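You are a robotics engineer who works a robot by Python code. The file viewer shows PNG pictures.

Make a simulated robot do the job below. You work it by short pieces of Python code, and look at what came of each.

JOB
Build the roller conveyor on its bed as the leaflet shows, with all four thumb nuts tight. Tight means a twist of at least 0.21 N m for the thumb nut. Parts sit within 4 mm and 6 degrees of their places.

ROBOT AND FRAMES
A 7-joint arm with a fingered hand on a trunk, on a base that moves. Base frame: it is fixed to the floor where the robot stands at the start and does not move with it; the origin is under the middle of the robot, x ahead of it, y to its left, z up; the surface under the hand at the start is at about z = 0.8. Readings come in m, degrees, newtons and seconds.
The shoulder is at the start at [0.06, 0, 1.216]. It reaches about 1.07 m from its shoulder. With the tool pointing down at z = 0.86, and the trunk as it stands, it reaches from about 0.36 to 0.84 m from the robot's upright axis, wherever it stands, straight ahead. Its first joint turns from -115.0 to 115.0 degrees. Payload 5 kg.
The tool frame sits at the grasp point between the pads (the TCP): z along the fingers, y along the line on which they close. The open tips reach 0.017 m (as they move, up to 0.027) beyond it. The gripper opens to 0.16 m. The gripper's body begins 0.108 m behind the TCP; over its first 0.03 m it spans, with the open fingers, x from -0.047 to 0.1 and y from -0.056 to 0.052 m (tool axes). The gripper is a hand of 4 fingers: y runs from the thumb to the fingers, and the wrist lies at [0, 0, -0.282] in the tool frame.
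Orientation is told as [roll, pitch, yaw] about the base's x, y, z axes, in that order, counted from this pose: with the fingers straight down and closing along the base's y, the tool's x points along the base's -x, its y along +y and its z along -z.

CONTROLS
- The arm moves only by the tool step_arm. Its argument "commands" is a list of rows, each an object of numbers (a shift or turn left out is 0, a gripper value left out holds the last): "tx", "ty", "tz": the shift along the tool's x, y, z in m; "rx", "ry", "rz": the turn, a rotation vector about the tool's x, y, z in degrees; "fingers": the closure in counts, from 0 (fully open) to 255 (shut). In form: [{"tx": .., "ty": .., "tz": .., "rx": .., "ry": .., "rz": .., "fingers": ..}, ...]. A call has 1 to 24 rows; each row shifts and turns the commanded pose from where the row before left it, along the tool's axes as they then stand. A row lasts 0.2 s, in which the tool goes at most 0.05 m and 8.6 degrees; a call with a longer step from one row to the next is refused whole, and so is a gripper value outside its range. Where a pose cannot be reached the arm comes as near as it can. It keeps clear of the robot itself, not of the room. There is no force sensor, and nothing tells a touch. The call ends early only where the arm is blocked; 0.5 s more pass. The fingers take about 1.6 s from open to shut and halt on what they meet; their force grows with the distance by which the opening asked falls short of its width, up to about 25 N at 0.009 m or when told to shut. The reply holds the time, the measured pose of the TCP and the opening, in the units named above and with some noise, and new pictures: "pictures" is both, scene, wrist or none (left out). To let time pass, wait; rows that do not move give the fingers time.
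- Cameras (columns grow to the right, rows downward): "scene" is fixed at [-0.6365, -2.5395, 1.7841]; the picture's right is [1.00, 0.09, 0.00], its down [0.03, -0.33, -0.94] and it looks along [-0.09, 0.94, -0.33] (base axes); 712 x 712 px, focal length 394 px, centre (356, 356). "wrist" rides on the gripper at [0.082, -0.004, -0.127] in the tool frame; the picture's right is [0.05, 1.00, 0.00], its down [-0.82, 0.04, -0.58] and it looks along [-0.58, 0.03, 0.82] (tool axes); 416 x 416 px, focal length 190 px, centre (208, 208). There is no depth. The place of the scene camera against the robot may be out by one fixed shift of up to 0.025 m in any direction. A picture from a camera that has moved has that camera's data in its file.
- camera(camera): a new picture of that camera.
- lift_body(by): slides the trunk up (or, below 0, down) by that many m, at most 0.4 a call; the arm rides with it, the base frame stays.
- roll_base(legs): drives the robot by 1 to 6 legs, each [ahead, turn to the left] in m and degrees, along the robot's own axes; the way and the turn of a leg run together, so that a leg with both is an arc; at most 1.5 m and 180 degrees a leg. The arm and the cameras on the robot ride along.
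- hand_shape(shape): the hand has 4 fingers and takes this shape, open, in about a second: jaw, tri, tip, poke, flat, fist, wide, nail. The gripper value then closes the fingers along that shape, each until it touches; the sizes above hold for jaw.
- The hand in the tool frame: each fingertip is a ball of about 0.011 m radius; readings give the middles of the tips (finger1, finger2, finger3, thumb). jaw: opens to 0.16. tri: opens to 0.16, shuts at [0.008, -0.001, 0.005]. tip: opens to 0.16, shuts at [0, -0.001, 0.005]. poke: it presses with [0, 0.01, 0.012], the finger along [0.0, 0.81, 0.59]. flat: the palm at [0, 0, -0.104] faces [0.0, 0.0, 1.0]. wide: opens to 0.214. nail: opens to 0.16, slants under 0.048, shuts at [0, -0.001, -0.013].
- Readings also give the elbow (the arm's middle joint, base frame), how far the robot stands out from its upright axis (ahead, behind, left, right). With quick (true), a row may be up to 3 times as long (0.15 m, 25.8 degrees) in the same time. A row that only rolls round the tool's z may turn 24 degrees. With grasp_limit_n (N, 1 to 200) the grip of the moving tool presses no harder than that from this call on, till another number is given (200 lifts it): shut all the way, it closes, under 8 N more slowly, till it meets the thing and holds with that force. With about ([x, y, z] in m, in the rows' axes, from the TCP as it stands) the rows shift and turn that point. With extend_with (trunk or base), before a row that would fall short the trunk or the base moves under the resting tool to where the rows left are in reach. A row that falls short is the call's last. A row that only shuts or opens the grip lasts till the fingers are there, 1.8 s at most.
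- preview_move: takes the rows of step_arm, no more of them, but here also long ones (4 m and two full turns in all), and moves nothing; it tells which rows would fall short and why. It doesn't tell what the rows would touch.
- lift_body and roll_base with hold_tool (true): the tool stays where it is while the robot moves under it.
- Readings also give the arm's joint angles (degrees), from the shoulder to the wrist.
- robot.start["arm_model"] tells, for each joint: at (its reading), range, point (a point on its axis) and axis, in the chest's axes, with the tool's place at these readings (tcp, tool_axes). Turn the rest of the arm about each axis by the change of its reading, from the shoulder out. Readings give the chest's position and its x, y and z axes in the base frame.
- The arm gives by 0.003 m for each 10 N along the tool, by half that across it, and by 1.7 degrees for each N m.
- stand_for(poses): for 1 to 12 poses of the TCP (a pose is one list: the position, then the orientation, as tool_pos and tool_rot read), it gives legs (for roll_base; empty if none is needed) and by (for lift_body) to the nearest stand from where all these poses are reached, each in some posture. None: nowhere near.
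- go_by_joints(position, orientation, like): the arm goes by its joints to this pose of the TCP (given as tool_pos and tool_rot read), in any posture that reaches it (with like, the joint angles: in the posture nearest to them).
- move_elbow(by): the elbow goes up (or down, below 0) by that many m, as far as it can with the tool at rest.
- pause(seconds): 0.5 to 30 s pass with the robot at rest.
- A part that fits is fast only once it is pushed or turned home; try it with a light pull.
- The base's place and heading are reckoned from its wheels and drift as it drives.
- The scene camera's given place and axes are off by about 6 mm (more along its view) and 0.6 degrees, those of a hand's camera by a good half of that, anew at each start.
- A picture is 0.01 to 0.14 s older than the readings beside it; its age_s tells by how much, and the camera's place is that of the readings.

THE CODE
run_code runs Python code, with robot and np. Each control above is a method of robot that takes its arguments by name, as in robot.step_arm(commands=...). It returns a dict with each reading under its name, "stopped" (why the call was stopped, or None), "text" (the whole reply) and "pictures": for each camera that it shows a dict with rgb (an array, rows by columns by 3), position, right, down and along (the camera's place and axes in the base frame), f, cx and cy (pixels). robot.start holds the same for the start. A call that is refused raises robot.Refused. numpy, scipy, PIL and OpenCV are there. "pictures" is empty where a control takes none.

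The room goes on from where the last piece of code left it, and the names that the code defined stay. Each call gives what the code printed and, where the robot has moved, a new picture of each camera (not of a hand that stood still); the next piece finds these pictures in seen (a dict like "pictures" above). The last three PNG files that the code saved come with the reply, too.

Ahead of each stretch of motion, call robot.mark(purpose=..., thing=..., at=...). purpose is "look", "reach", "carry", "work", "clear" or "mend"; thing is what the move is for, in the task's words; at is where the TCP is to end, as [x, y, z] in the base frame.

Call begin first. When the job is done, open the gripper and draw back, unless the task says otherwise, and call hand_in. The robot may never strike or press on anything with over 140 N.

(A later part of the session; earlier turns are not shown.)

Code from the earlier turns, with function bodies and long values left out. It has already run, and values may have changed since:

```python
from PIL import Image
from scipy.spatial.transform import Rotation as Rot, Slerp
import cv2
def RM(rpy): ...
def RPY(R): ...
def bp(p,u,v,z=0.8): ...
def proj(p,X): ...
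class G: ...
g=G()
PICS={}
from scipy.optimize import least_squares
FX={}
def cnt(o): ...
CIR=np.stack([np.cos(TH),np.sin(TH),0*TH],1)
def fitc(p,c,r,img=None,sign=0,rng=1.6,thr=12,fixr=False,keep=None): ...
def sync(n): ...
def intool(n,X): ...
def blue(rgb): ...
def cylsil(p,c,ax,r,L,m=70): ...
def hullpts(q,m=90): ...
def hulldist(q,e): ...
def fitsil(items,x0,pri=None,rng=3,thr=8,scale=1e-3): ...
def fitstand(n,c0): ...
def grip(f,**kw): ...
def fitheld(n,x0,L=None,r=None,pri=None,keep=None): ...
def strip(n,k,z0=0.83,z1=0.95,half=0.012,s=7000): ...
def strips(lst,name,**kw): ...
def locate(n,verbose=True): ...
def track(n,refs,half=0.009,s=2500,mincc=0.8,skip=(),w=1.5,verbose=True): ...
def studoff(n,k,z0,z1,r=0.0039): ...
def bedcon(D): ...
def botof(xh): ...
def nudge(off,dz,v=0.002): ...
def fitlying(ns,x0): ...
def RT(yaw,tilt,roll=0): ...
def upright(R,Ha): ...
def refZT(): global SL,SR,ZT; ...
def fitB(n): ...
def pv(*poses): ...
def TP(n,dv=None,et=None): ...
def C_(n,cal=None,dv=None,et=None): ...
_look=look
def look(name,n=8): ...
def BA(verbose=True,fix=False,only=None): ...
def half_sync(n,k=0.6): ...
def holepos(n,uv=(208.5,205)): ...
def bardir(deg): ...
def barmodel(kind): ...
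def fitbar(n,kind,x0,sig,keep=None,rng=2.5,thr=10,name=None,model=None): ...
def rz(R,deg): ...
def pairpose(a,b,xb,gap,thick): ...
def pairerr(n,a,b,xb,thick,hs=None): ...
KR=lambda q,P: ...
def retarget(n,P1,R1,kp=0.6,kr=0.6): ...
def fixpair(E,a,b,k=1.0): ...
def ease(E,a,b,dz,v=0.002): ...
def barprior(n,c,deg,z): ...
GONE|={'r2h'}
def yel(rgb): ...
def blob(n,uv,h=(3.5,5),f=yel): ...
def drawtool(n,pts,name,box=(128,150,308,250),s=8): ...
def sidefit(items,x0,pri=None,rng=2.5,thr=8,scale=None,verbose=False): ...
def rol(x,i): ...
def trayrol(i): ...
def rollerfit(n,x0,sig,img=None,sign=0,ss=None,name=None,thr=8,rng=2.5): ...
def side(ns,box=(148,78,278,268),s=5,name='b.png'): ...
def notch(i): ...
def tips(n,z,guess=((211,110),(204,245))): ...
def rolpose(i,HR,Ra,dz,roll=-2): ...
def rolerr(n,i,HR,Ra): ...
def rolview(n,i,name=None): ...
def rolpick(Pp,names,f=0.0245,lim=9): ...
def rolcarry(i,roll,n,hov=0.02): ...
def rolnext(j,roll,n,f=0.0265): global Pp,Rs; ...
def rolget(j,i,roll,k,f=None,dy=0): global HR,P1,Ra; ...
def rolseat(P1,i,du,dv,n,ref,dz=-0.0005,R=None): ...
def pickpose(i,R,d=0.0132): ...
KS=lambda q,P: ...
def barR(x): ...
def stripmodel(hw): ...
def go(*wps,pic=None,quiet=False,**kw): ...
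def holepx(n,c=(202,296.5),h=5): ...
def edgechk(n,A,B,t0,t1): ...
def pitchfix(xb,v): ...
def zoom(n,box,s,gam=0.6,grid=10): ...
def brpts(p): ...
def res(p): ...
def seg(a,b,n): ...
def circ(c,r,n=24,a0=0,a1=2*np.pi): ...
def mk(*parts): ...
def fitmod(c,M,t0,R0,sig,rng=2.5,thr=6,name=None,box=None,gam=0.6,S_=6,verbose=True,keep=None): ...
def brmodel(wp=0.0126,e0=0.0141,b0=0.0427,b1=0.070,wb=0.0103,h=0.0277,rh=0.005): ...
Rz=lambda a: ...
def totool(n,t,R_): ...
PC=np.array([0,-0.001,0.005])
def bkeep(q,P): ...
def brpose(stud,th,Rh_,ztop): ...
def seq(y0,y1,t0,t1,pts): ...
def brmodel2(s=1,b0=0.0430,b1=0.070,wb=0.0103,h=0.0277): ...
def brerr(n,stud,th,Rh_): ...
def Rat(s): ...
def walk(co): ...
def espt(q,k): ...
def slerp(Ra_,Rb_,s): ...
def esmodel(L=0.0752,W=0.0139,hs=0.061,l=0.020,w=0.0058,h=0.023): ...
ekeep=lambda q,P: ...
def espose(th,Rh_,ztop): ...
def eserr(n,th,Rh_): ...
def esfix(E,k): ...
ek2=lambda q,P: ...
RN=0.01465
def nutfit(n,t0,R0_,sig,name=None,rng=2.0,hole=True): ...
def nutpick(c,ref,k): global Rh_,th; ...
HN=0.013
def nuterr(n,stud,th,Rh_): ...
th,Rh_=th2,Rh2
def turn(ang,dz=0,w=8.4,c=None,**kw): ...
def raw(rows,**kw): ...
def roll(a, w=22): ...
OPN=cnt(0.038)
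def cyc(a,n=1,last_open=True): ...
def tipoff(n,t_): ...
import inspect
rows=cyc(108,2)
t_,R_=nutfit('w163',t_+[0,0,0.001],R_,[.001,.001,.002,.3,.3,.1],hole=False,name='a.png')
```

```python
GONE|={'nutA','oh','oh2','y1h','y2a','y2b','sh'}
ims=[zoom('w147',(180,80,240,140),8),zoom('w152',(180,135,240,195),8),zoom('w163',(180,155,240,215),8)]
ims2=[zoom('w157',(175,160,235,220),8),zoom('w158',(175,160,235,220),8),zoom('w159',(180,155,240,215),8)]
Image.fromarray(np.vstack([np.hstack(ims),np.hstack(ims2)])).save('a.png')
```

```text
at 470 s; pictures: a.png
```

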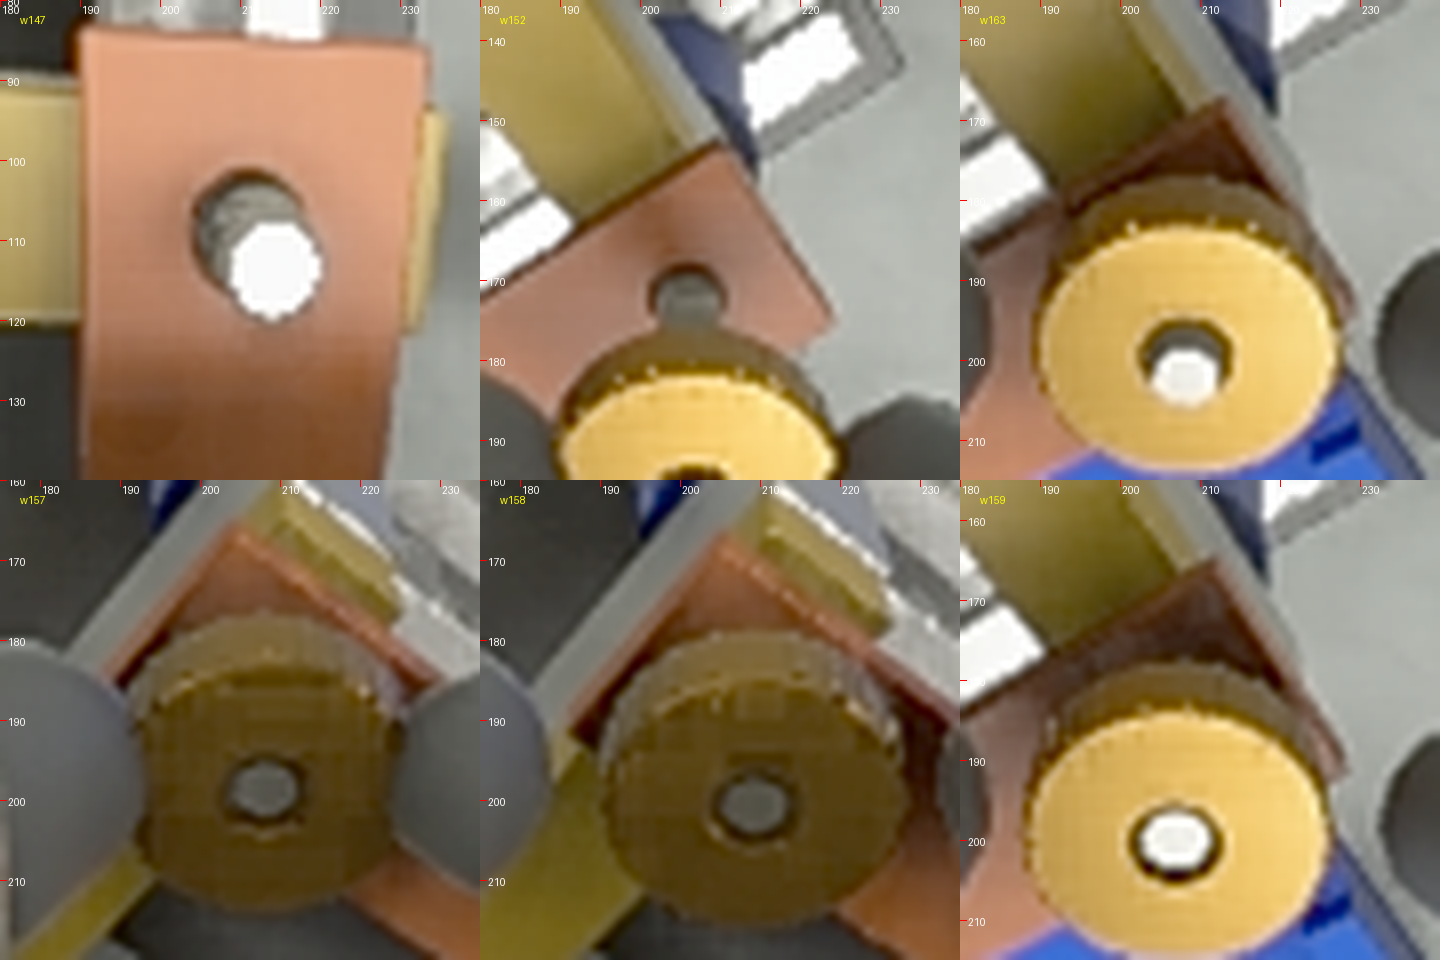

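```python
def tri_(obs):
    s=least_squares(lambda X:np.concatenate([proj(C_(n),X)-uv for n,uv in obs.items()]),[0.6,-0.09,0.92]); return s.x.round(4),s.fun.round(1)
print(tri_(dict(w147=(233.3,85.7),w152=(224.2,175),w163=(229.2,193.5),w157=(204.5,166.5),w158=(205,167.3),w159=(228.5,191.3))))
print(tri_(dict(w147=(189.8,83.6),w152=(209.6,153),w163=(212.8,167.3),w158=(187,192),w159=(211.8,165))))
# hole centre in plate vs stud tip in w147, w152
print(tri_(dict(w147=(211,108.2),w152=(206,172.2))))
for n in ['w147']:
    print([ (z,proj(C_(n),np.r_[FX['stFR'][:2],z]).round(1)) for z in (0.917,0.919,0.921,0.923,0.938)])
for n in ['w152']:
    print([ (z,proj(C_(n),np.r_[FX['stFR'][:2],z]).round(1)) for z in (0.917,0.919,0.921,0.923,0.938)])
```

```text
(array([ 0.5999, -0.0875,  0.9178]), array([-0.4,  0.2,  0.1, -0.1,  1.1, -0.1,  0.2, -0.4,  0.7,  0.8,  0.2, -0.3]))
(array([ 0.5967, -0.0597,  0.9171]), array([-0.3,  0.6, -0.3, -0.5,  0.4,  0.7, -1. , -0.7, -0.1,  0.4]))
(array([ 0.5853, -0.0753,  0.9199]), array([-0.1,  0.1,  0.2, -0.1]))
[(0.917, array([210.3, 108. ])), (0.919, array([210.5, 108.4])), (0.921, array([210.7, 108.8])), (0.923, array([210.9, 109.2])), (0.938, array([212.5, 112.8]))]
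[(0.917, array([205.9, 170.8])), (0.919, array([206. , 171.7])), (0.921, array([206. , 172.5])), (0.923, array([206.1, 173.4])), (0.938, array([206.5, 180.4]))]
at 470 s; pictures: none, as the robot has not moved
```

```python
def yawerr(n=10):
    a=[];f=[]
    for i in range(n):
        r=robot.camera(camera='wrist'); a.append(np.r_[(np.array(r['tool_pos'])-g.p)*1000,Rot.from_matrix(RM(r['tool_rot'])@g.R.T).as_rotvec(degrees=True),r['opening']*1000,r['joint angles'][6]]); f.append(np.array(r['fingertips'])[[1,3]].ravel()*1000)
    a=np.array(a); print('err',a.mean(0).round(2),'sd yaw',a[:,5].std().round(2),'yaws',a[:,5].round(2),'tips',np.mean(f,0).round(1)); return a.mean(0)
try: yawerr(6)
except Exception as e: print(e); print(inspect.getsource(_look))
```

```text
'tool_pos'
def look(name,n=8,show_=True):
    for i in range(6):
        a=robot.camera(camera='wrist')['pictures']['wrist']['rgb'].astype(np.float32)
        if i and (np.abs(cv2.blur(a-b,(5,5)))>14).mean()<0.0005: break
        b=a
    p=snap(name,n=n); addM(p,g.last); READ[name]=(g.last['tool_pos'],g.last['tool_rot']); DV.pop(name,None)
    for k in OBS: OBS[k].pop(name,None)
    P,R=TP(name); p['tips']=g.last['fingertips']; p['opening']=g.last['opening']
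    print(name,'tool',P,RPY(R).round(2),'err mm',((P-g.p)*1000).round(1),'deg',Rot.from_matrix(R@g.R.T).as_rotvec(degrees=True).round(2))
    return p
at 470 s; pictures: none, as the robot has not moved
```

```python
def yawerr(n=3):
    a=[];f=[]
    for i in range(n+1):
        r=g.last if i==0 else robot.pause(seconds=0.5)
        a.append(np.r_[(np.array(r['tool_pos'])-g.p)*1000,Rot.from_matrix(RM(r['tool_rot'])@g.R.T).as_rotvec(degrees=True),r['opening']*1000,r['joint angles'][6]]); f.append(np.array(r['fingertips'])[[1,3]].ravel()*1000)
    a=np.array(a); print('err',a.mean(0).round(2),'yaws',a[:,5].round(2),'tips',np.mean(f,0).round(1)); return a.mean(0)
robot.mark(purpose='work',thing='thumb nut',at=[0.5852,-0.0751,0.936])
d=g.R.T@np.array([0,-0.001,-0.0013])
raw([dict(tx=d[0],ty=d[1],tz=d[2]),dict(fingers=255.)],grasp_limit_n=200)
yawerr(1); look('w164')
raw(roll(48,8)); yawerr(2); look('w165')
side(['w164','w165'],(160,160,260,250),6)
```

```text
t 471.5 pos [0.5882, -0.0711, 0.9357] rot [-0.3, 0.3, -120.4] open 0.0268 stop None | err mm [ 2.4  4.2 -3.1] deg [ 0.4  0.1 -0.4] J [-29.4, 17.6, -44.0, 119.5, 1.5, 57.2, -9.3]
err [ 2.43  4.37 -3.1   0.32  0.16 -0.3  26.7  -9.2 ] yaws [-0.4 -0.2] tips [  0.3  20.8   5.7   0.1 -25.1   3. ]
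w164 tool [ 0.5867 -0.0718  0.9354] [  -0.2     0.15 -120.32] err mm [ 0.9  3.5 -3.4] deg [ 0.23  0.1  -0.32]
t 473.6 pos [0.5895, -0.0754, 0.9359] rot [0.0, -0.1, -167.1] open 0.0257 stop None | err mm [ 3.7 -0.1 -2.9] deg [-0.   0.1  0.9] J [-37.3, 20.7, -54.0, 119.4, 6.1, 58.8, 32.2]
err [ 3.61 -0.08 -2.9  -0.02  0.1   0.97 25.97 32.13] yaws [0.9 1.  1. ] tips [  0.3  19.9   5.9   0.1 -25.1   3. ]
w165 tool [ 0.5887 -0.0765  0.9361] [   0.03   -0.23 -167.01] err mm [ 2.8 -1.1 -2.7] deg [-0.08  0.21  0.99]
at 475 s; pictures: scene, wrist, b.png
```

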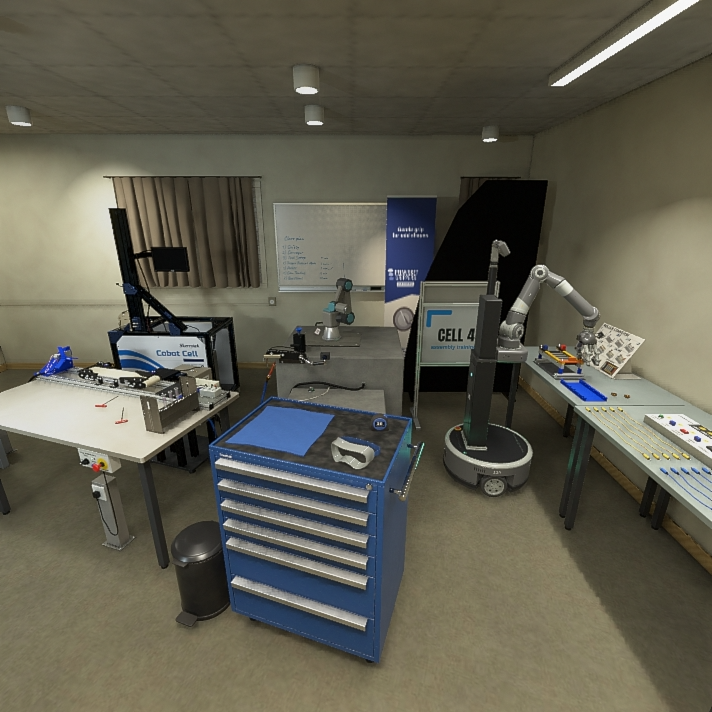

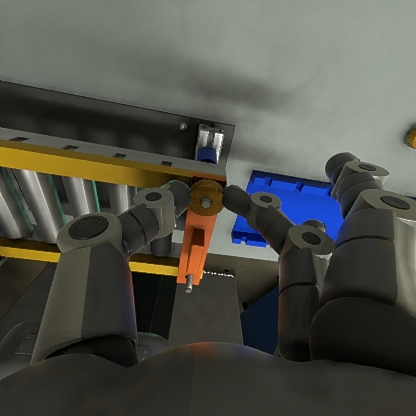

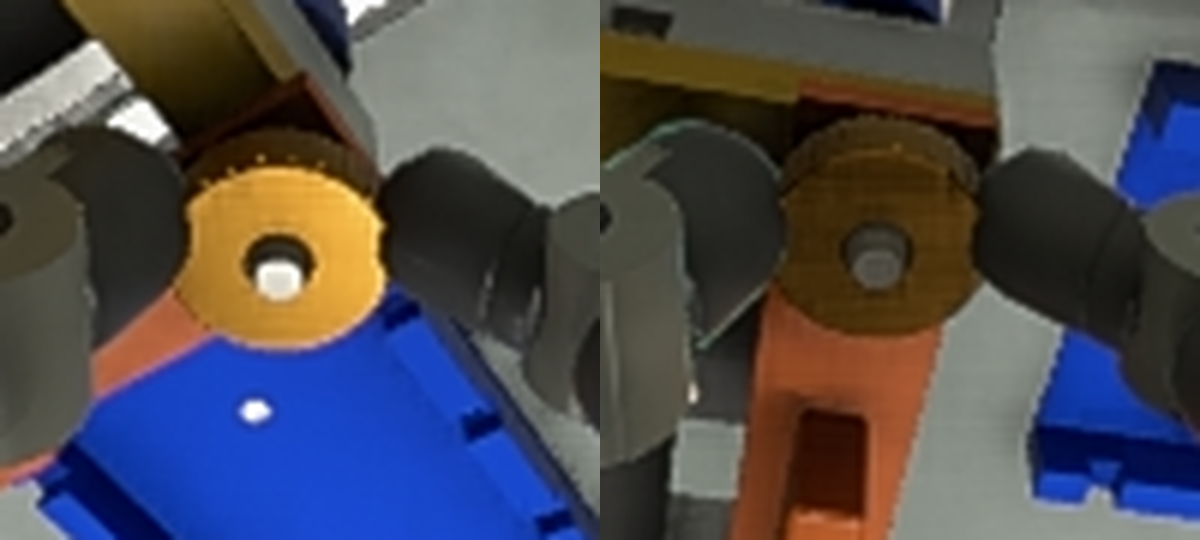

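```python
raw(roll(24,6)); e1=yawerr(2); look('w166')
raw([dict(fingers=OPN)]); e0=yawerr(2); look('w167')
print('held twist ~',(e1[5]-e0[5])/1.7)
side(['w165','w166','w167'],(165,165,250,240),6)
```

```text
t 475.8 pos [0.5938, -0.077, 0.9359] rot [0.0, 0.3, 168.7] open 0.025 stop None | err mm [ 8.  -1.7 -2.9] deg [-0.1 -0.3  0.7] J [-42.3, 24.0, -60.7, 119.0, 10.6, 60.3, 51.6]
err [ 8.01 -1.74 -2.77 -0.13 -0.28  0.7  25.   51.73] yaws [0.7 0.7 0.7] tips [  0.3  19.9   5.9   0.3 -23.1   3. ]
w166 tool [ 0.5935 -0.078   0.936 ] [  0.03   0.29 168.65] err mm [ 7.7 -2.7 -2.8] deg [-0.09 -0.28  0.65]
t 478.1 pos [0.5866, -0.0733, 0.9344] rot [-0.1, -0.2, 168.2] open 0.039 stop None | err mm [ 0.8  2.  -4.4] deg [0.1 0.2 0.2] J [-42.7, 23.7, -61.0, 119.6, 10.4, 60.6, 52.1]
err [ 0.84  1.96 -4.37  0.14  0.18  0.2  38.93 52.1 ] yaws [0.2 0.2 0.2] tips [  1.5  29.8   5.9  -0.4 -31.8   4.2]
w167 tool [ 0.5855 -0.0749  0.9351] [ -0.1   -0.27 168.24] err mm [-0.3  0.4 -3.7] deg [0.16 0.25 0.24]
held twist ~ 0.2941167859621889
at 479 s; pictures: scene, wrist, b.png
```

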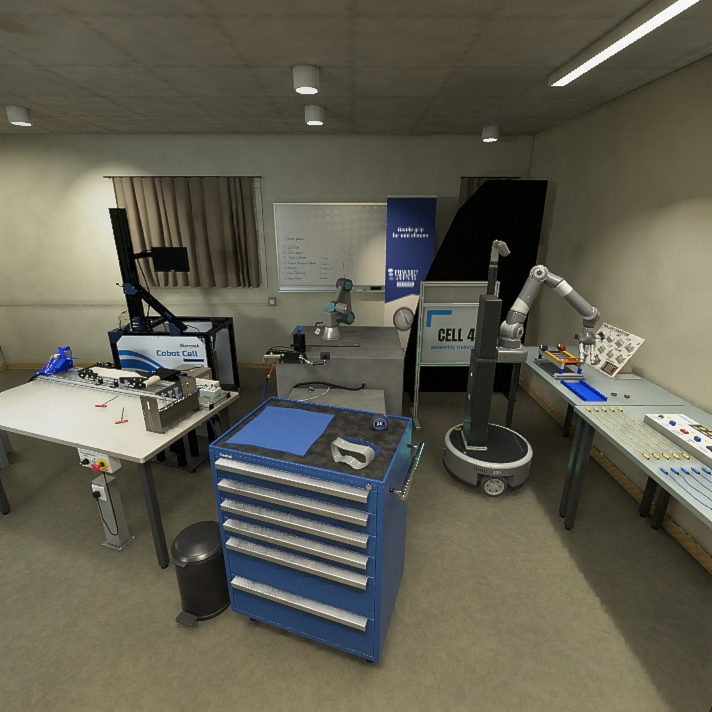

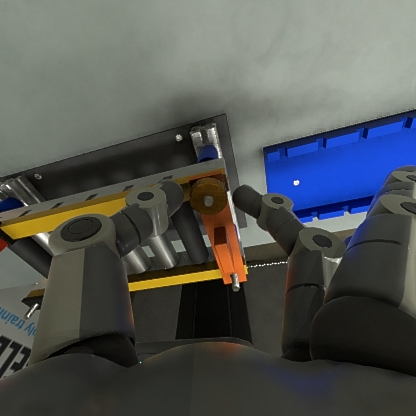

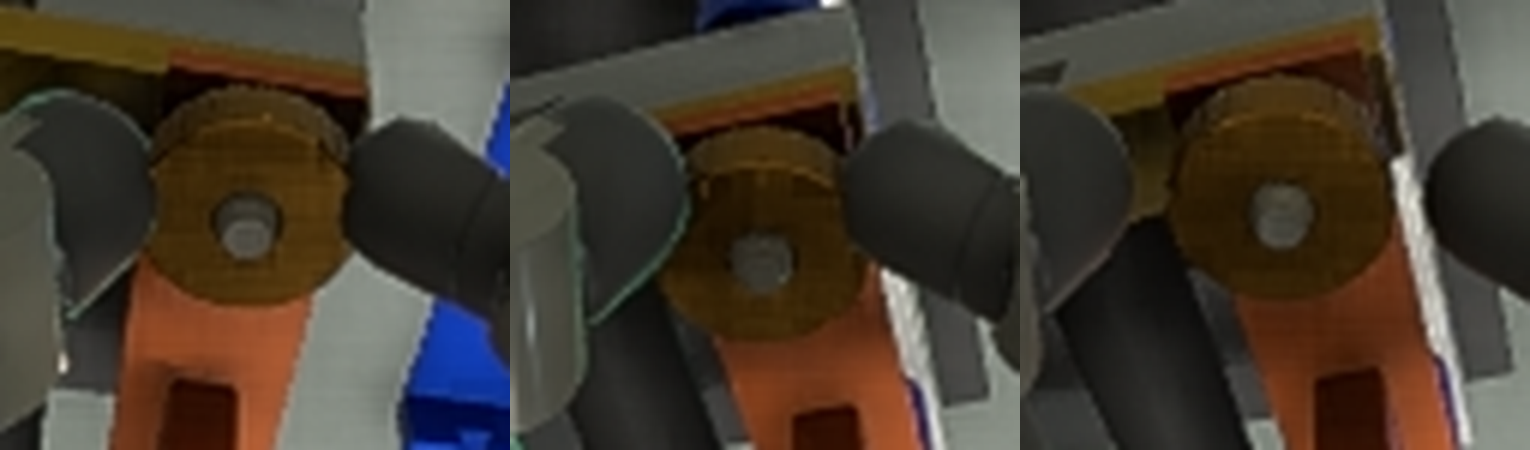

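```python
L=[]
for n in PICS:
    if n[0]!='w' or not n[1:].isdigit(): continue
    try: c=C_(n)
    except Exception: continue
    for k in ['nutA','nutB','nutC','nutD']:
        if k=='nutA' and int(n[1:])>148: continue
        X=FX[k]-[0,0,0.006]; d=X-c['position']; 
        if d@c['along']<0.03: continue
        q=proj(c,X)
        if q.min()<12 or q.max()>404: continue
        D=np.linalg.norm(d); el=np.degrees(np.arcsin(-d[2]/D)); pxmm=np.linalg.norm(proj(c,X+[0,0,0.001])-q)
        L.append((round(pxmm,2),n,k,round(el),q.round(0)))
L.sort(key=lambda a:-a[0])
sel=[a for a in L if a[3]<42][:24]
for a in sel: print(a)
ims=[zoom(a[1],(int(a[4][0])-24,int(a[4][1])-20,int(a[4][0])+24,int(a[4][1])+20),5,grid=100) for a in sel]
Image.fromarray(np.vstack([np.hstack(ims[i:i+6]) for i in range(0,24,6)])).save('a.png')
```

```text
(np.float64(1.04), 'w22', 'nutC', 30, array([354., 204.]))
(np.float64(1.03), 'w21', 'nutC', 30, array([352., 204.]))
(np.float64(0.99), 'w109', 'nutB', 33, array([ 22., 233.]))
(np.float64(0.92), 'w22', 'nutB', 35, array([278., 206.]))
(np.float64(0.91), 'w21', 'nutB', 35, array([277., 206.]))
(np.float64(0.91), 'w107', 'nutC', 33, array([ 82., 263.]))
(np.float64(0.91), 'w108', 'nutC', 33, array([ 82., 263.]))
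(np.float64(0.88), 'w20', 'nutC', 30, array([330., 211.]))
(np.float64(0.83), 'w106', 'nutB', 37, array([ 37., 218.]))
(np.float64(0.81), 'w121', 'nutA', 33, array([ 91., 234.]))
(np.float64(0.81), 'w122', 'nutA', 33, array([ 91., 234.]))
(np.float64(0.8), 'w20', 'nutB', 34, array([266., 213.]))
(np.float64(0.8), 'w109', 'nutC', 36, array([ 89., 250.]))
(np.float64(0.79), 'w121', 'nutB', 39, array([303., 206.]))
(np.float64(0.79), 'w122', 'nutB', 40, array([303., 206.]))
(np.float64(0.74), 'w149', 'nutC', 23, array([284., 316.]))
(np.float64(0.74), 'w150', 'nutC', 23, array([284., 316.]))
(np.float64(0.71), 'w123', 'nutA', 37, array([ 98., 221.]))
(np.float64(0.71), 'w149', 'nutB', 24, array([241., 319.]))
(np.float64(0.71), 'w150', 'nutB', 23, array([241., 320.]))
(np.float64(0.69), 'w116', 'nutB', 39, array([183., 259.]))
(np.float64(0.69), 'w116', 'nutC', 39, array([237., 256.]))
(np.float64(0.69), 'w117', 'nutB', 39, array([183., 259.]))
(np.float64(0.69), 'w117', 'nutC', 39, array([237., 256.]))
at 479 s; pictures: a.png
```

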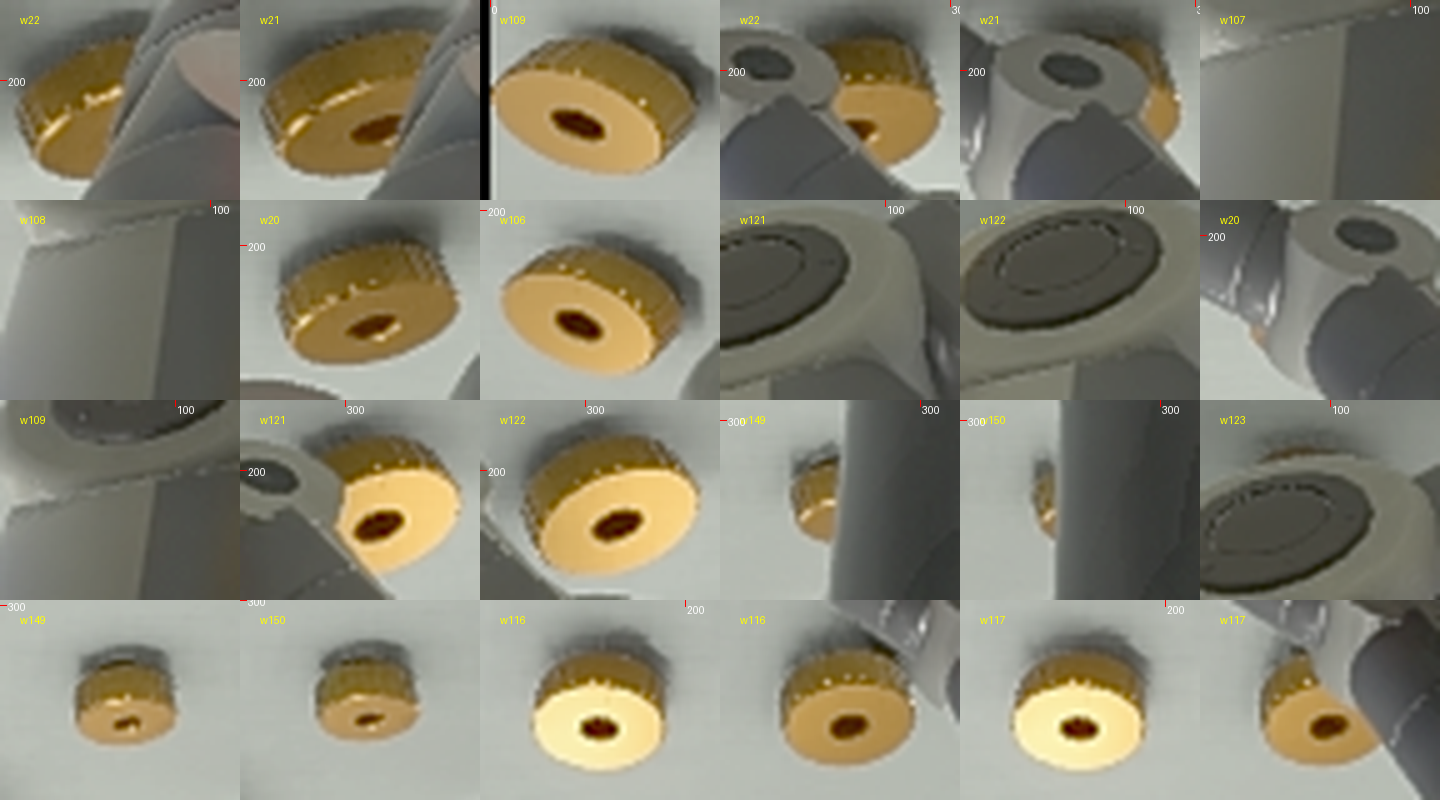

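```python
Rb=RT(-160,0,-2.5); Pp=np.r_[FX['nutB'][:2],0.8143]-Rb@PC; Ph=Pp+[0,0,0.028]
robot.mark(purpose='clear',thing='thumb nut',at=(g.p+[0,0,0.035]).round(4).tolist())
print(Ph, RPY(Rb))
go(dict(p=g.p+[0,0,0.012],v=0.012),dict(p=g.p+[0.002,-0.006,0.035],v=0.025))
robot.mark(purpose='reach',thing='thumb nut',at=Pp.round(4).tolist())
go(dict(p=[0.63,-0.20,0.965],R=slerp(g.R,Rb,0.5),f=cnt(0.046),v=0.04),dict(p=Ph+[-0.008,0.025,0.04],R=Rb,v=0.04),dict(p=Ph,v=0.02),dict(n=1))
look('w168')
cB,r,rms,nn=fitc(C_('w168'),FX['nutB'],0.0047,rng=3); print(cB,r,rms,nn,cB-FX['nutB'])
t0_,R0n=nutfit('w168',*totool('w168',cB,np.eye(3)),[.003,.003,.0002,.2,.2,.1],rng=3,name='a.png'); print(t0_, TP('w168')[0]+TP('w168')[1]@t0_)
```

```text
[ 0.6756 -0.3329  0.8473] [   2.5    0.  -160. ]
t 480.0 pos [0.5899, -0.0812, 0.9717] rot [-0.1, -0.1, 168.2] open 0.0389 stop None | err mm [ 2.1  0.1 -2.1] deg [0.1 0.1 0.2] J [-44.8, 20.5, -63.9, 117.1, 4.6, 65.5, 53.3]
t 482.8 pos [0.6794, -0.3319, 0.8432] rot [2.4, -0.2, -159.9] open 0.0456 stop None | err mm [ 3.8  1.  -4.1] deg [0.  0.2 0.1] J [5.2, 48.7, -39.2, 88.2, 17.1, 62.6, -1.4]
w168 tool [ 0.6782 -0.3335  0.8435] [   2.44   -0.26 -159.89] err mm [ 2.5 -0.6 -3.8] deg [-0.03  0.26  0.11]
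[ 0.6754 -0.3326  0.8144] 0.0048143677352849 0.15454064411925747 58 [ 0.0001 -0.0004  0.    ]
fit d [ 0.09 -0.05 -0.09] [ 0.   -0.05 -0.  ] n [32, 54] med [0.2, 0.29]
[-0.002  -0.0031  0.0289] [ 0.6755 -0.3325  0.8145]
at 483 s; pictures: scene, wrist, a.png
```

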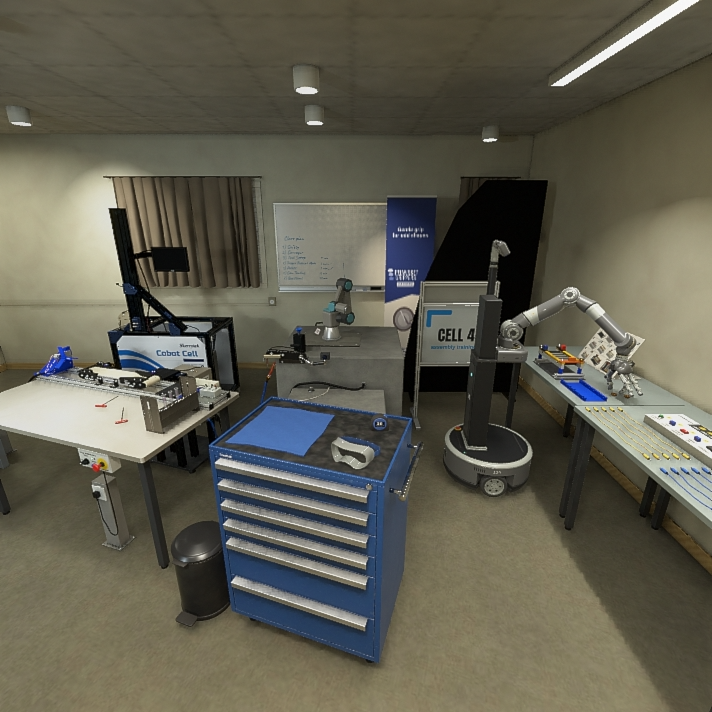

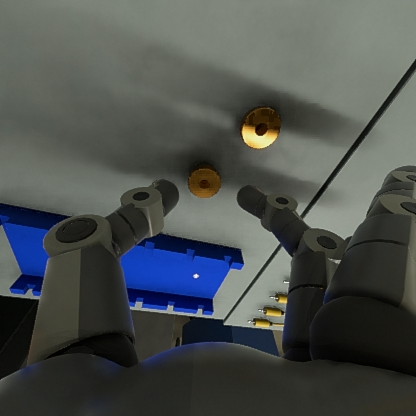

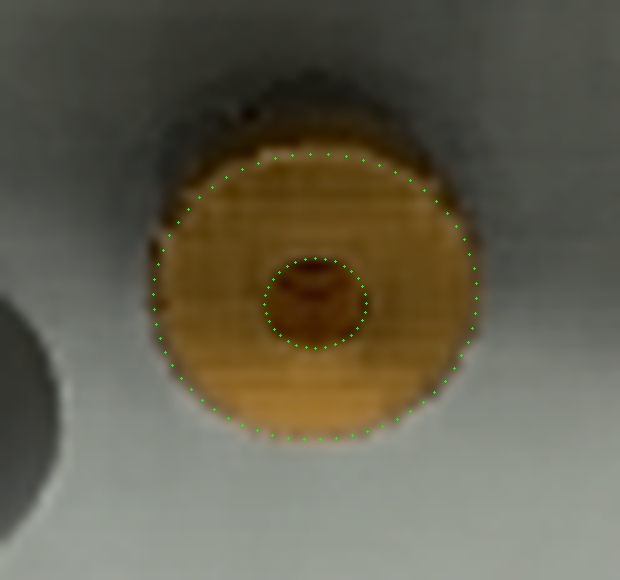

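```python
HN=0.015
def nutpick(c,ref,k):
    global th,Rh_
    a,b,d_=['w%d'%(k+m) for m in range(3)]
    P,R=TP(ref); Pp=np.r_[c[:2],0.8143]-R@PC-0.7*(P-g.p); Pp[2]=0.8192-0.8*(P-g.p)[2]
    go(dict(p=Pp+[0,0,0.008],v=0.01,f=cnt(0.04)),dict(p=Pp,v=0.004),dict(n=1))
    look(a)
    t1,R1_=nutfit(a,*totool(a,c,np.eye(3)),[.003,.003,.0002,.2,.2,.1],rng=3); print(t1)
    d=t1-PC; d[2]=0
    if np.abs(d).max()>0.0011: go(dict(p=g.p+g.R@d*0.8)); t1=t1-d*0.8
    grip(255,grasp_limit_n=6); look(b)
    t2,R2_=nutfit(b,t1,R1_,[.003,.003,.0003,.5,.5,.1],rng=3); print(t2)
    robot.mark(purpose='carry',thing='thumb nut',at=g.dest)
    go(dict(n=1),dict(p=g.p+[0,0,0.007],v=0.0035),dict(p=g.p+[0,0,0.02],v=0.007),grasp_limit_n=12)
    look(d_); print(g.last['fingertips'])
    th,Rh_=nutfit(d_,t2,R2_,[.001,.002,.001,4,4,.1],rng=3,name='a.png'); print(th,np.degrees((TP(d_)[1]@Rh_)[:2,2]))
    side([a,b,d_],(165,165,255,235),6)
g.dest=[0.4636,-0.0872,0.944]; nutpick(cB,'w168',169); GONE.add('nutB')
```

```text
t 484.0 pos [0.6757, -0.3307, 0.8203] rot [2.2, -0.1, -159.9] open 0.0393 stop None | err mm [ 1.7  2.2 -2. ] deg [0.2 0.2 0.1] J [5.9, 50.3, -37.9, 89.1, 19.2, 59.8, -1.5]
w169 tool [ 0.6742 -0.332   0.8197] [   2.27   -0.2  -159.92] err mm [ 0.2  0.9 -2.6] deg [0.14 0.27 0.08]
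fit d [-0.61  0.02 -0.04] [ 0.01 -0.05 -0.  ] n [32, 52] med [0.27, 0.06]
[0.0004 0.0008 0.0052]
t 484.6 pos [0.6759, -0.3306, 0.8207] rot [2.2, -0.1, -159.9] open 0.0389 stop None | err mm [ 1.1  3.6 -1.6] deg [0.2 0.2 0.1] J [6.1, 50.4, -37.8, 88.9, 19.1, 60.1, -1.6]
t 486.1 pos [0.676, -0.3305, 0.8204] rot [2.2, -0.1, -159.9] open 0.0263 stop None | err mm [ 1.2  3.7 -1.9] deg [0.2 0.2 0.1] J [6.1, 50.5, -37.8, 88.8, 19.1, 60.1, -1.6]
[[0.0297, 0.1132, -0.0052], [-0.0001, 0.0217, 0.0064], [-0.0297, 0.1115, -0.0051], [0.0007, -0.0258, 0.0044]]
w170 tool [ 0.6748 -0.3319  0.8201] [   2.18   -0.15 -159.96] err mm [ 0.1  2.2 -2.3] deg [0.25 0.25 0.04]
fit d [ 0.27 -0.35 -0.19] [-0.   -0.55 -0.  ] n [32, 33] med [0.25, 0.37]
[ 0.0004 -0.001   0.005 ]
t 487.6 pos [0.6771, -0.3316, 0.8405] rot [2.6, -0.3, -159.9] open 0.0258 stop None | err mm [ 2.3  2.6 -1.8] deg [-0.2  0.2  0.1] J [5.3, 48.6, -38.8, 89.0, 17.3, 61.7, -1.2]
w171 tool [ 0.676  -0.3329  0.8404] [   2.54   -0.25 -159.89] err mm [ 1.3  1.3 -2. ] deg [-0.13  0.22  0.11]
[[0.0298, 0.0954, 0.0038], [-0.0001, 0.0215, 0.0053], [-0.0302, 0.095, 0.0053], [0.0003, -0.0251, 0.0036]]
fit d [-0.14  0.12 -0.3 ] [ 0.79 -1.44 -0.  ] n [31, 34] med [0.09, -0.02]
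[ 0.0002 -0.0009  0.0047] [2.1336 0.2215]
at 488 s; pictures: scene, wrist, a.png, b.png
```

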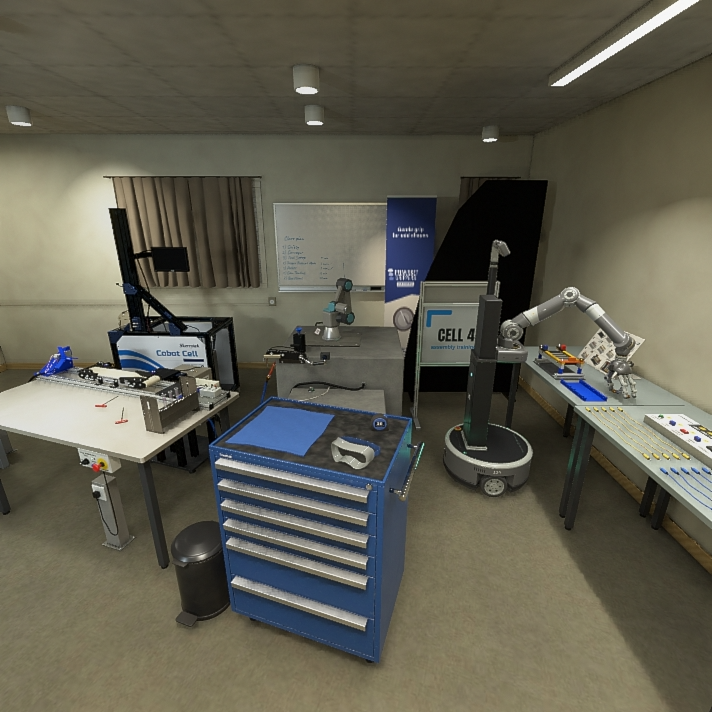

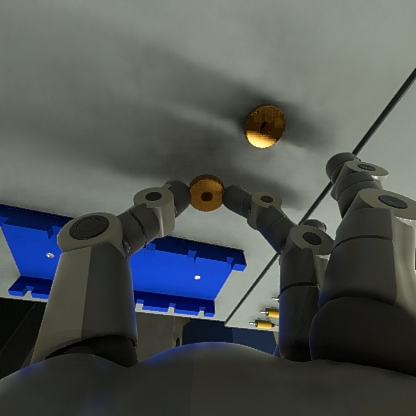

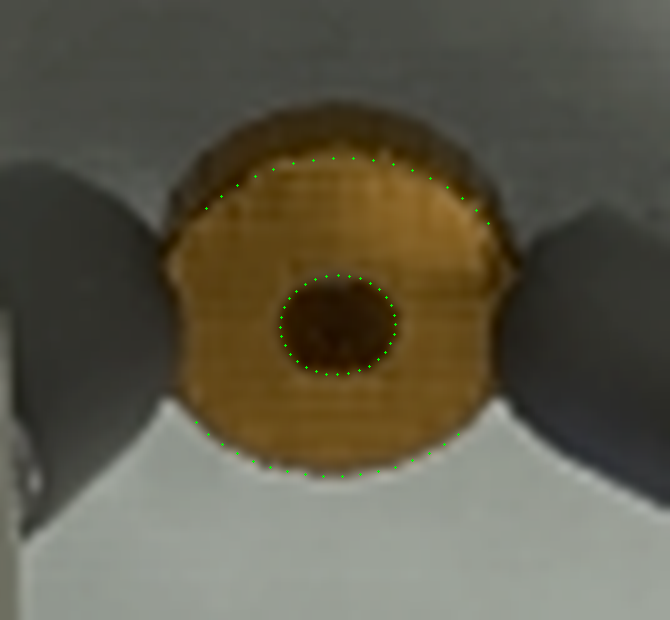

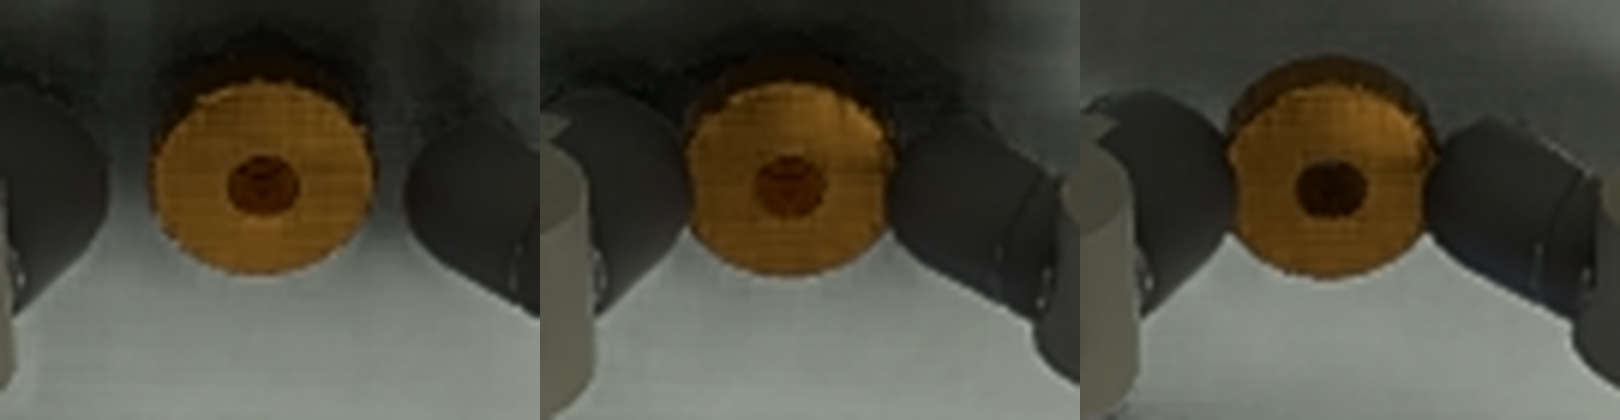

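```python
Rh_=Rb.T.copy()
Rn=RT(-124,0,-2.5)
Ph=np.r_[FX['stNR'][:2],0.938+HN+0.014]-Rn@th
print(Ph)
go(dict(p=g.p+[-0.012,0.012,0.035],v=0.02),dict(p=[0.56,-0.22,0.96],R=slerp(g.R,Rn,0.55),v=0.04),dict(p=Ph+[0.012,-0.018,0.006],R=Rn,v=0.04),dict(p=Ph,v=0.012),dict(n=1))
look('w172'); track('w172',['w152','w153','w142','w143'])
th,R2=nutfit('w172',th,Rh_,[.001,.002,.001,1,1,.1],rng=3,name='a.png'); print(th); nuterr('w172','stNR',th,Rh_)
c=C_('w172'); im=zoom('w172',(170,140,250,220),10); 
for z in (0.919,0.938):
    q=(proj(c,np.r_[FX['stNR'][:2],z]+0.0045*CIR)-[170,140])*10
    for u,v in q[::2]: cv2.circle(im,(int(u),int(v)),1,(0,255,0),-1)
Image.fromarray(im).save('b.png')
```

```text
[ 0.464  -0.0878  0.9718]
t 490.6 pos [0.4674, -0.0858, 0.971] rot [2.5, 0.0, -123.9] open 0.0258 stop None | err mm [ 3.4  2.  -0.8] deg [ 0.  -0.   0.1] J [-26.3, -9.7, -38.3, 137.7, -24.2, 56.0, 13.5]
w172 tool [ 0.4657 -0.087   0.971 ] [   2.51   -0.06 -123.94] err mm [ 1.7  0.7 -0.8] deg [-0.05  0.02  0.06]
locate w172 dv [ 0.81 -0.03  0.03 -0.   -0.05  0.03] {'trs': [0.1, -0.0]}
fit d [ 0.09 -0.02 -0.38] [-0.18 -0.48 -0.  ] n [32, 33] med [0.08, -0.01]
[ 0.0003 -0.0009  0.0044]
stud-hole mm [ -2.5   -0.77 -13.69] nut top [ 0.4661 -0.0865  0.9667] tilt [-0.02  0.06]
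at 491 s; pictures: scene, wrist, a.png, b.png
```

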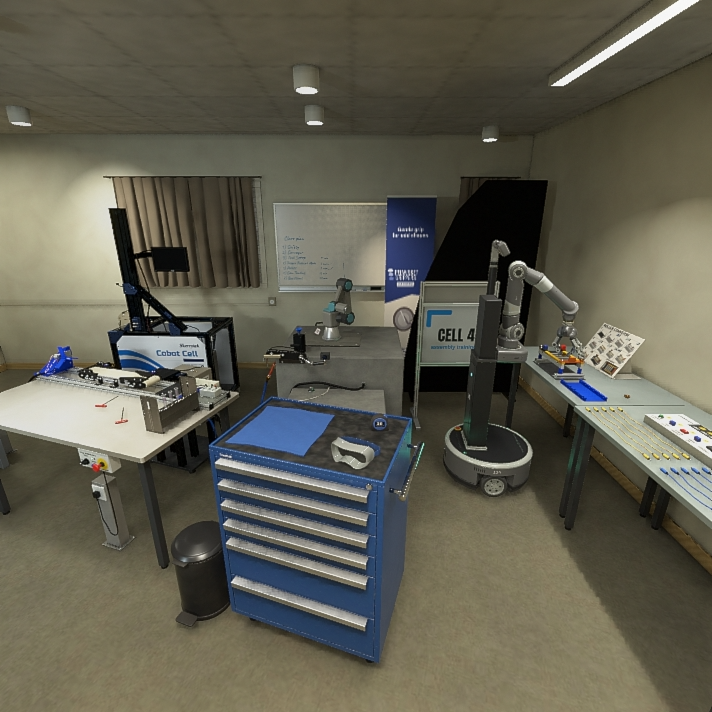

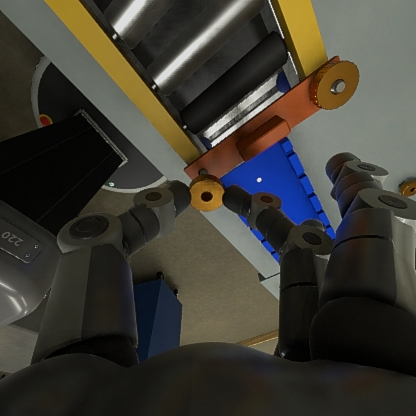

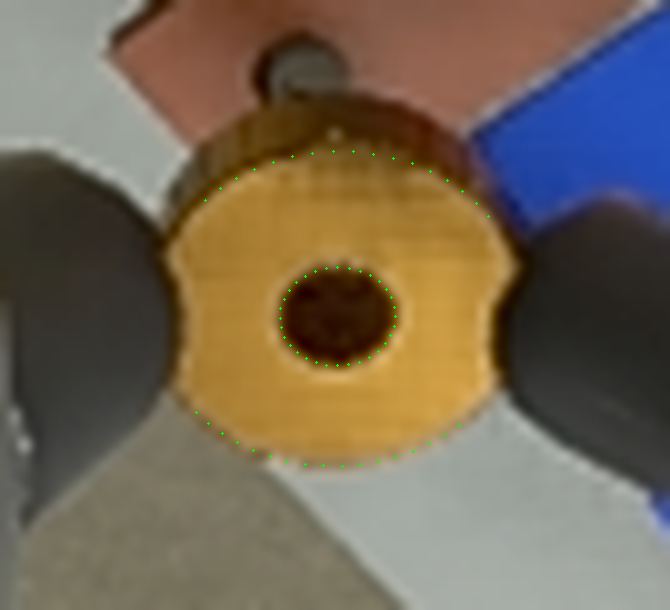

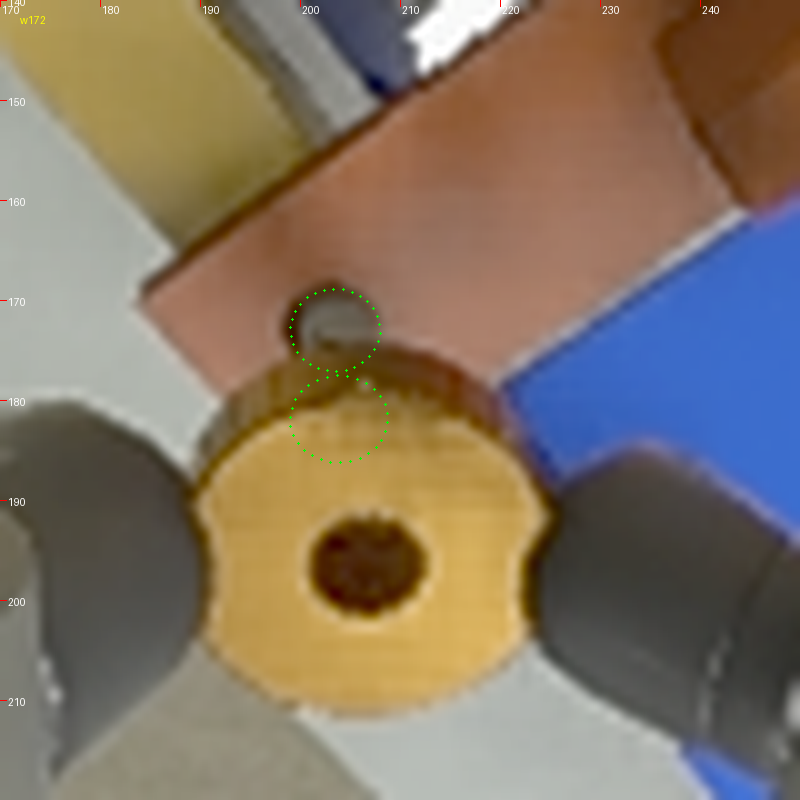

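```python
go(dict(p=g.p+[-0.0025,-0.0008,-0.0115],v=0.005),dict(n=1))
look('w173'); track('w173',['w172'])
th,R2=nutfit('w173',th,Rh_,[.001,.002,.001,1,1,.1],rng=3,name='a.png'); print(th); e=nuterr('w173','stNR',th,Rh_)
def ovl(n,stud,box=(170,140,250,220),name='b.png'):
    c=C_(n); im=zoom(n,box,10); S=FX[stud]
    for z in (0.919,):
        q=(proj(c,np.r_[S[:2],z]+0.0045*CIR)-box[:2])*10
        for u,v in q[::2]: cv2.circle(im,(int(u),int(v)),1,(0,255,0),-1)
    Image.fromarray(im).save(name)
ovl('w173','stNR')
# plate corner as a local check
for n,uv in [('w172',(183.7,170.0))]: print(bp(C_(n),*uv,0.9185))
X=bp(C_('w172'),183.7,170.0,0.9185); print(proj(C_('w173'),X))
```

```text
t 491.4 pos [0.4638, -0.0871, 0.9595] rot [2.4, 0.2, -124.1] open 0.0258 stop None | err mm [ 2.3  1.5 -0.8] deg [ 0.2 -0.  -0.1] J [-26.1, -8.6, -38.9, 138.9, -22.8, 53.5, 13.3]
w173 tool [ 0.4619 -0.0887  0.9591] [   2.37    0.1  -124.05] err mm [ 0.4 -0.1 -1.2] deg [ 0.16  0.05 -0.05]
locate w173 dv [ 1.18  0.19 -0.1   0.02 -0.04  0.04] {'trs': [0.1, -0.1]}
fit d [ 0.21 -0.03 -0.35] [-0.05 -0.56 -0.  ] n [32, 33] med [0.1, 0.06]
[ 0.0005 -0.0009  0.004 ]
stud-hole mm [ 0.87  0.33 -1.95] nut top [ 0.4627 -0.0876  0.9549] tilt [ 0.01 -0.18]
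[ 0.4486 -0.0741  0.9185]
[185.1199 172.5997]
at 491 s; pictures: scene, wrist, a.png, b.png
```

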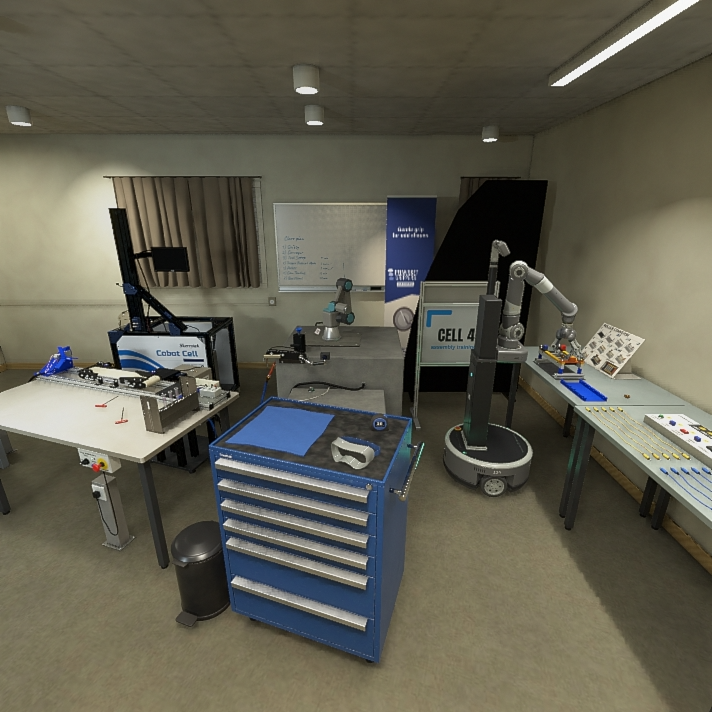

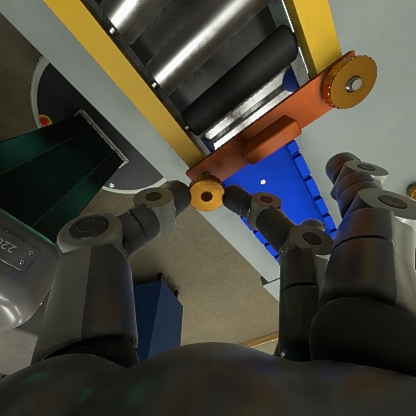

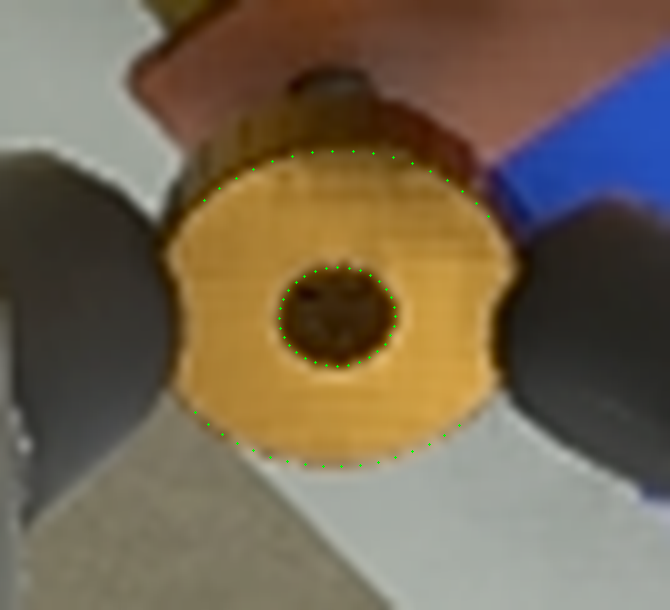

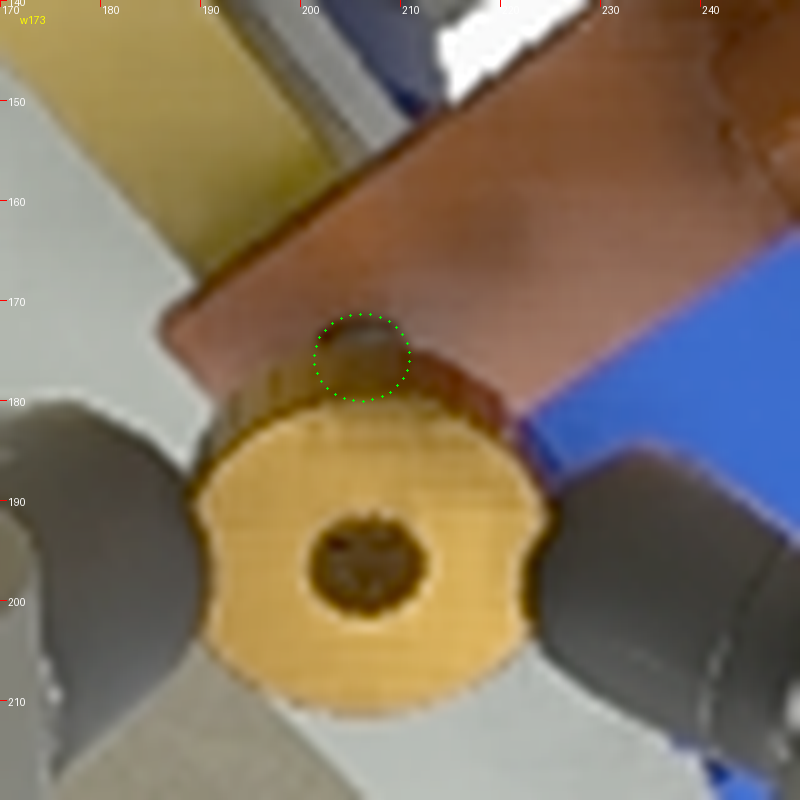

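```python
th=np.array([0.0002,-0.0009,0.0047])
go(dict(p=g.p+[0.0009,-0.0001,0]),dict(p=g.p+[0.0009,-0.0001,-0.0065],v=0.0015),dict(n=1))
look('w174'); track('w174',['w173'])
t2,R2=nutfit('w174',th,Rh_,[.001,.002,.001,2,2,.1],rng=3,name='a.png'); print(t2); e=nuterr('w174','stNR',th,Rh_)
side(['w173','w174'],(175,165,240,220),10)
```

```text
t 493.1 pos [0.4632, -0.0882, 0.9526] rot [2.4, 0.2, -124.1] open 0.0258 stop None | err mm [ 0.8  0.5 -1.2] deg [ 0.2 -0.  -0.1] J [-26.1, -7.4, -39.4, 139.3, -21.5, 51.8, 12.6]
w174 tool [ 0.4623 -0.0897  0.9516] [   2.37    0.11 -123.99] err mm [-0.2 -1.  -2.2] deg [0.16 0.04 0.01]
locate w174 dv [ 1.19 -0.02  0.03 -0.   -0.04  0.03] {'trs': [0.1, -0.0]}
fit d [-0.19  0.04  0.11] [0.54 2.68 0.  ] n [30, 34] med [0.13, -0.09]
[ 0.     -0.0009  0.0048]
stud-hole mm [0.62 1.83 6.07] nut top [ 0.463  -0.0891  0.9469] tilt [-0.   -0.16]
at 493 s; pictures: scene, wrist, a.png, b.png
```

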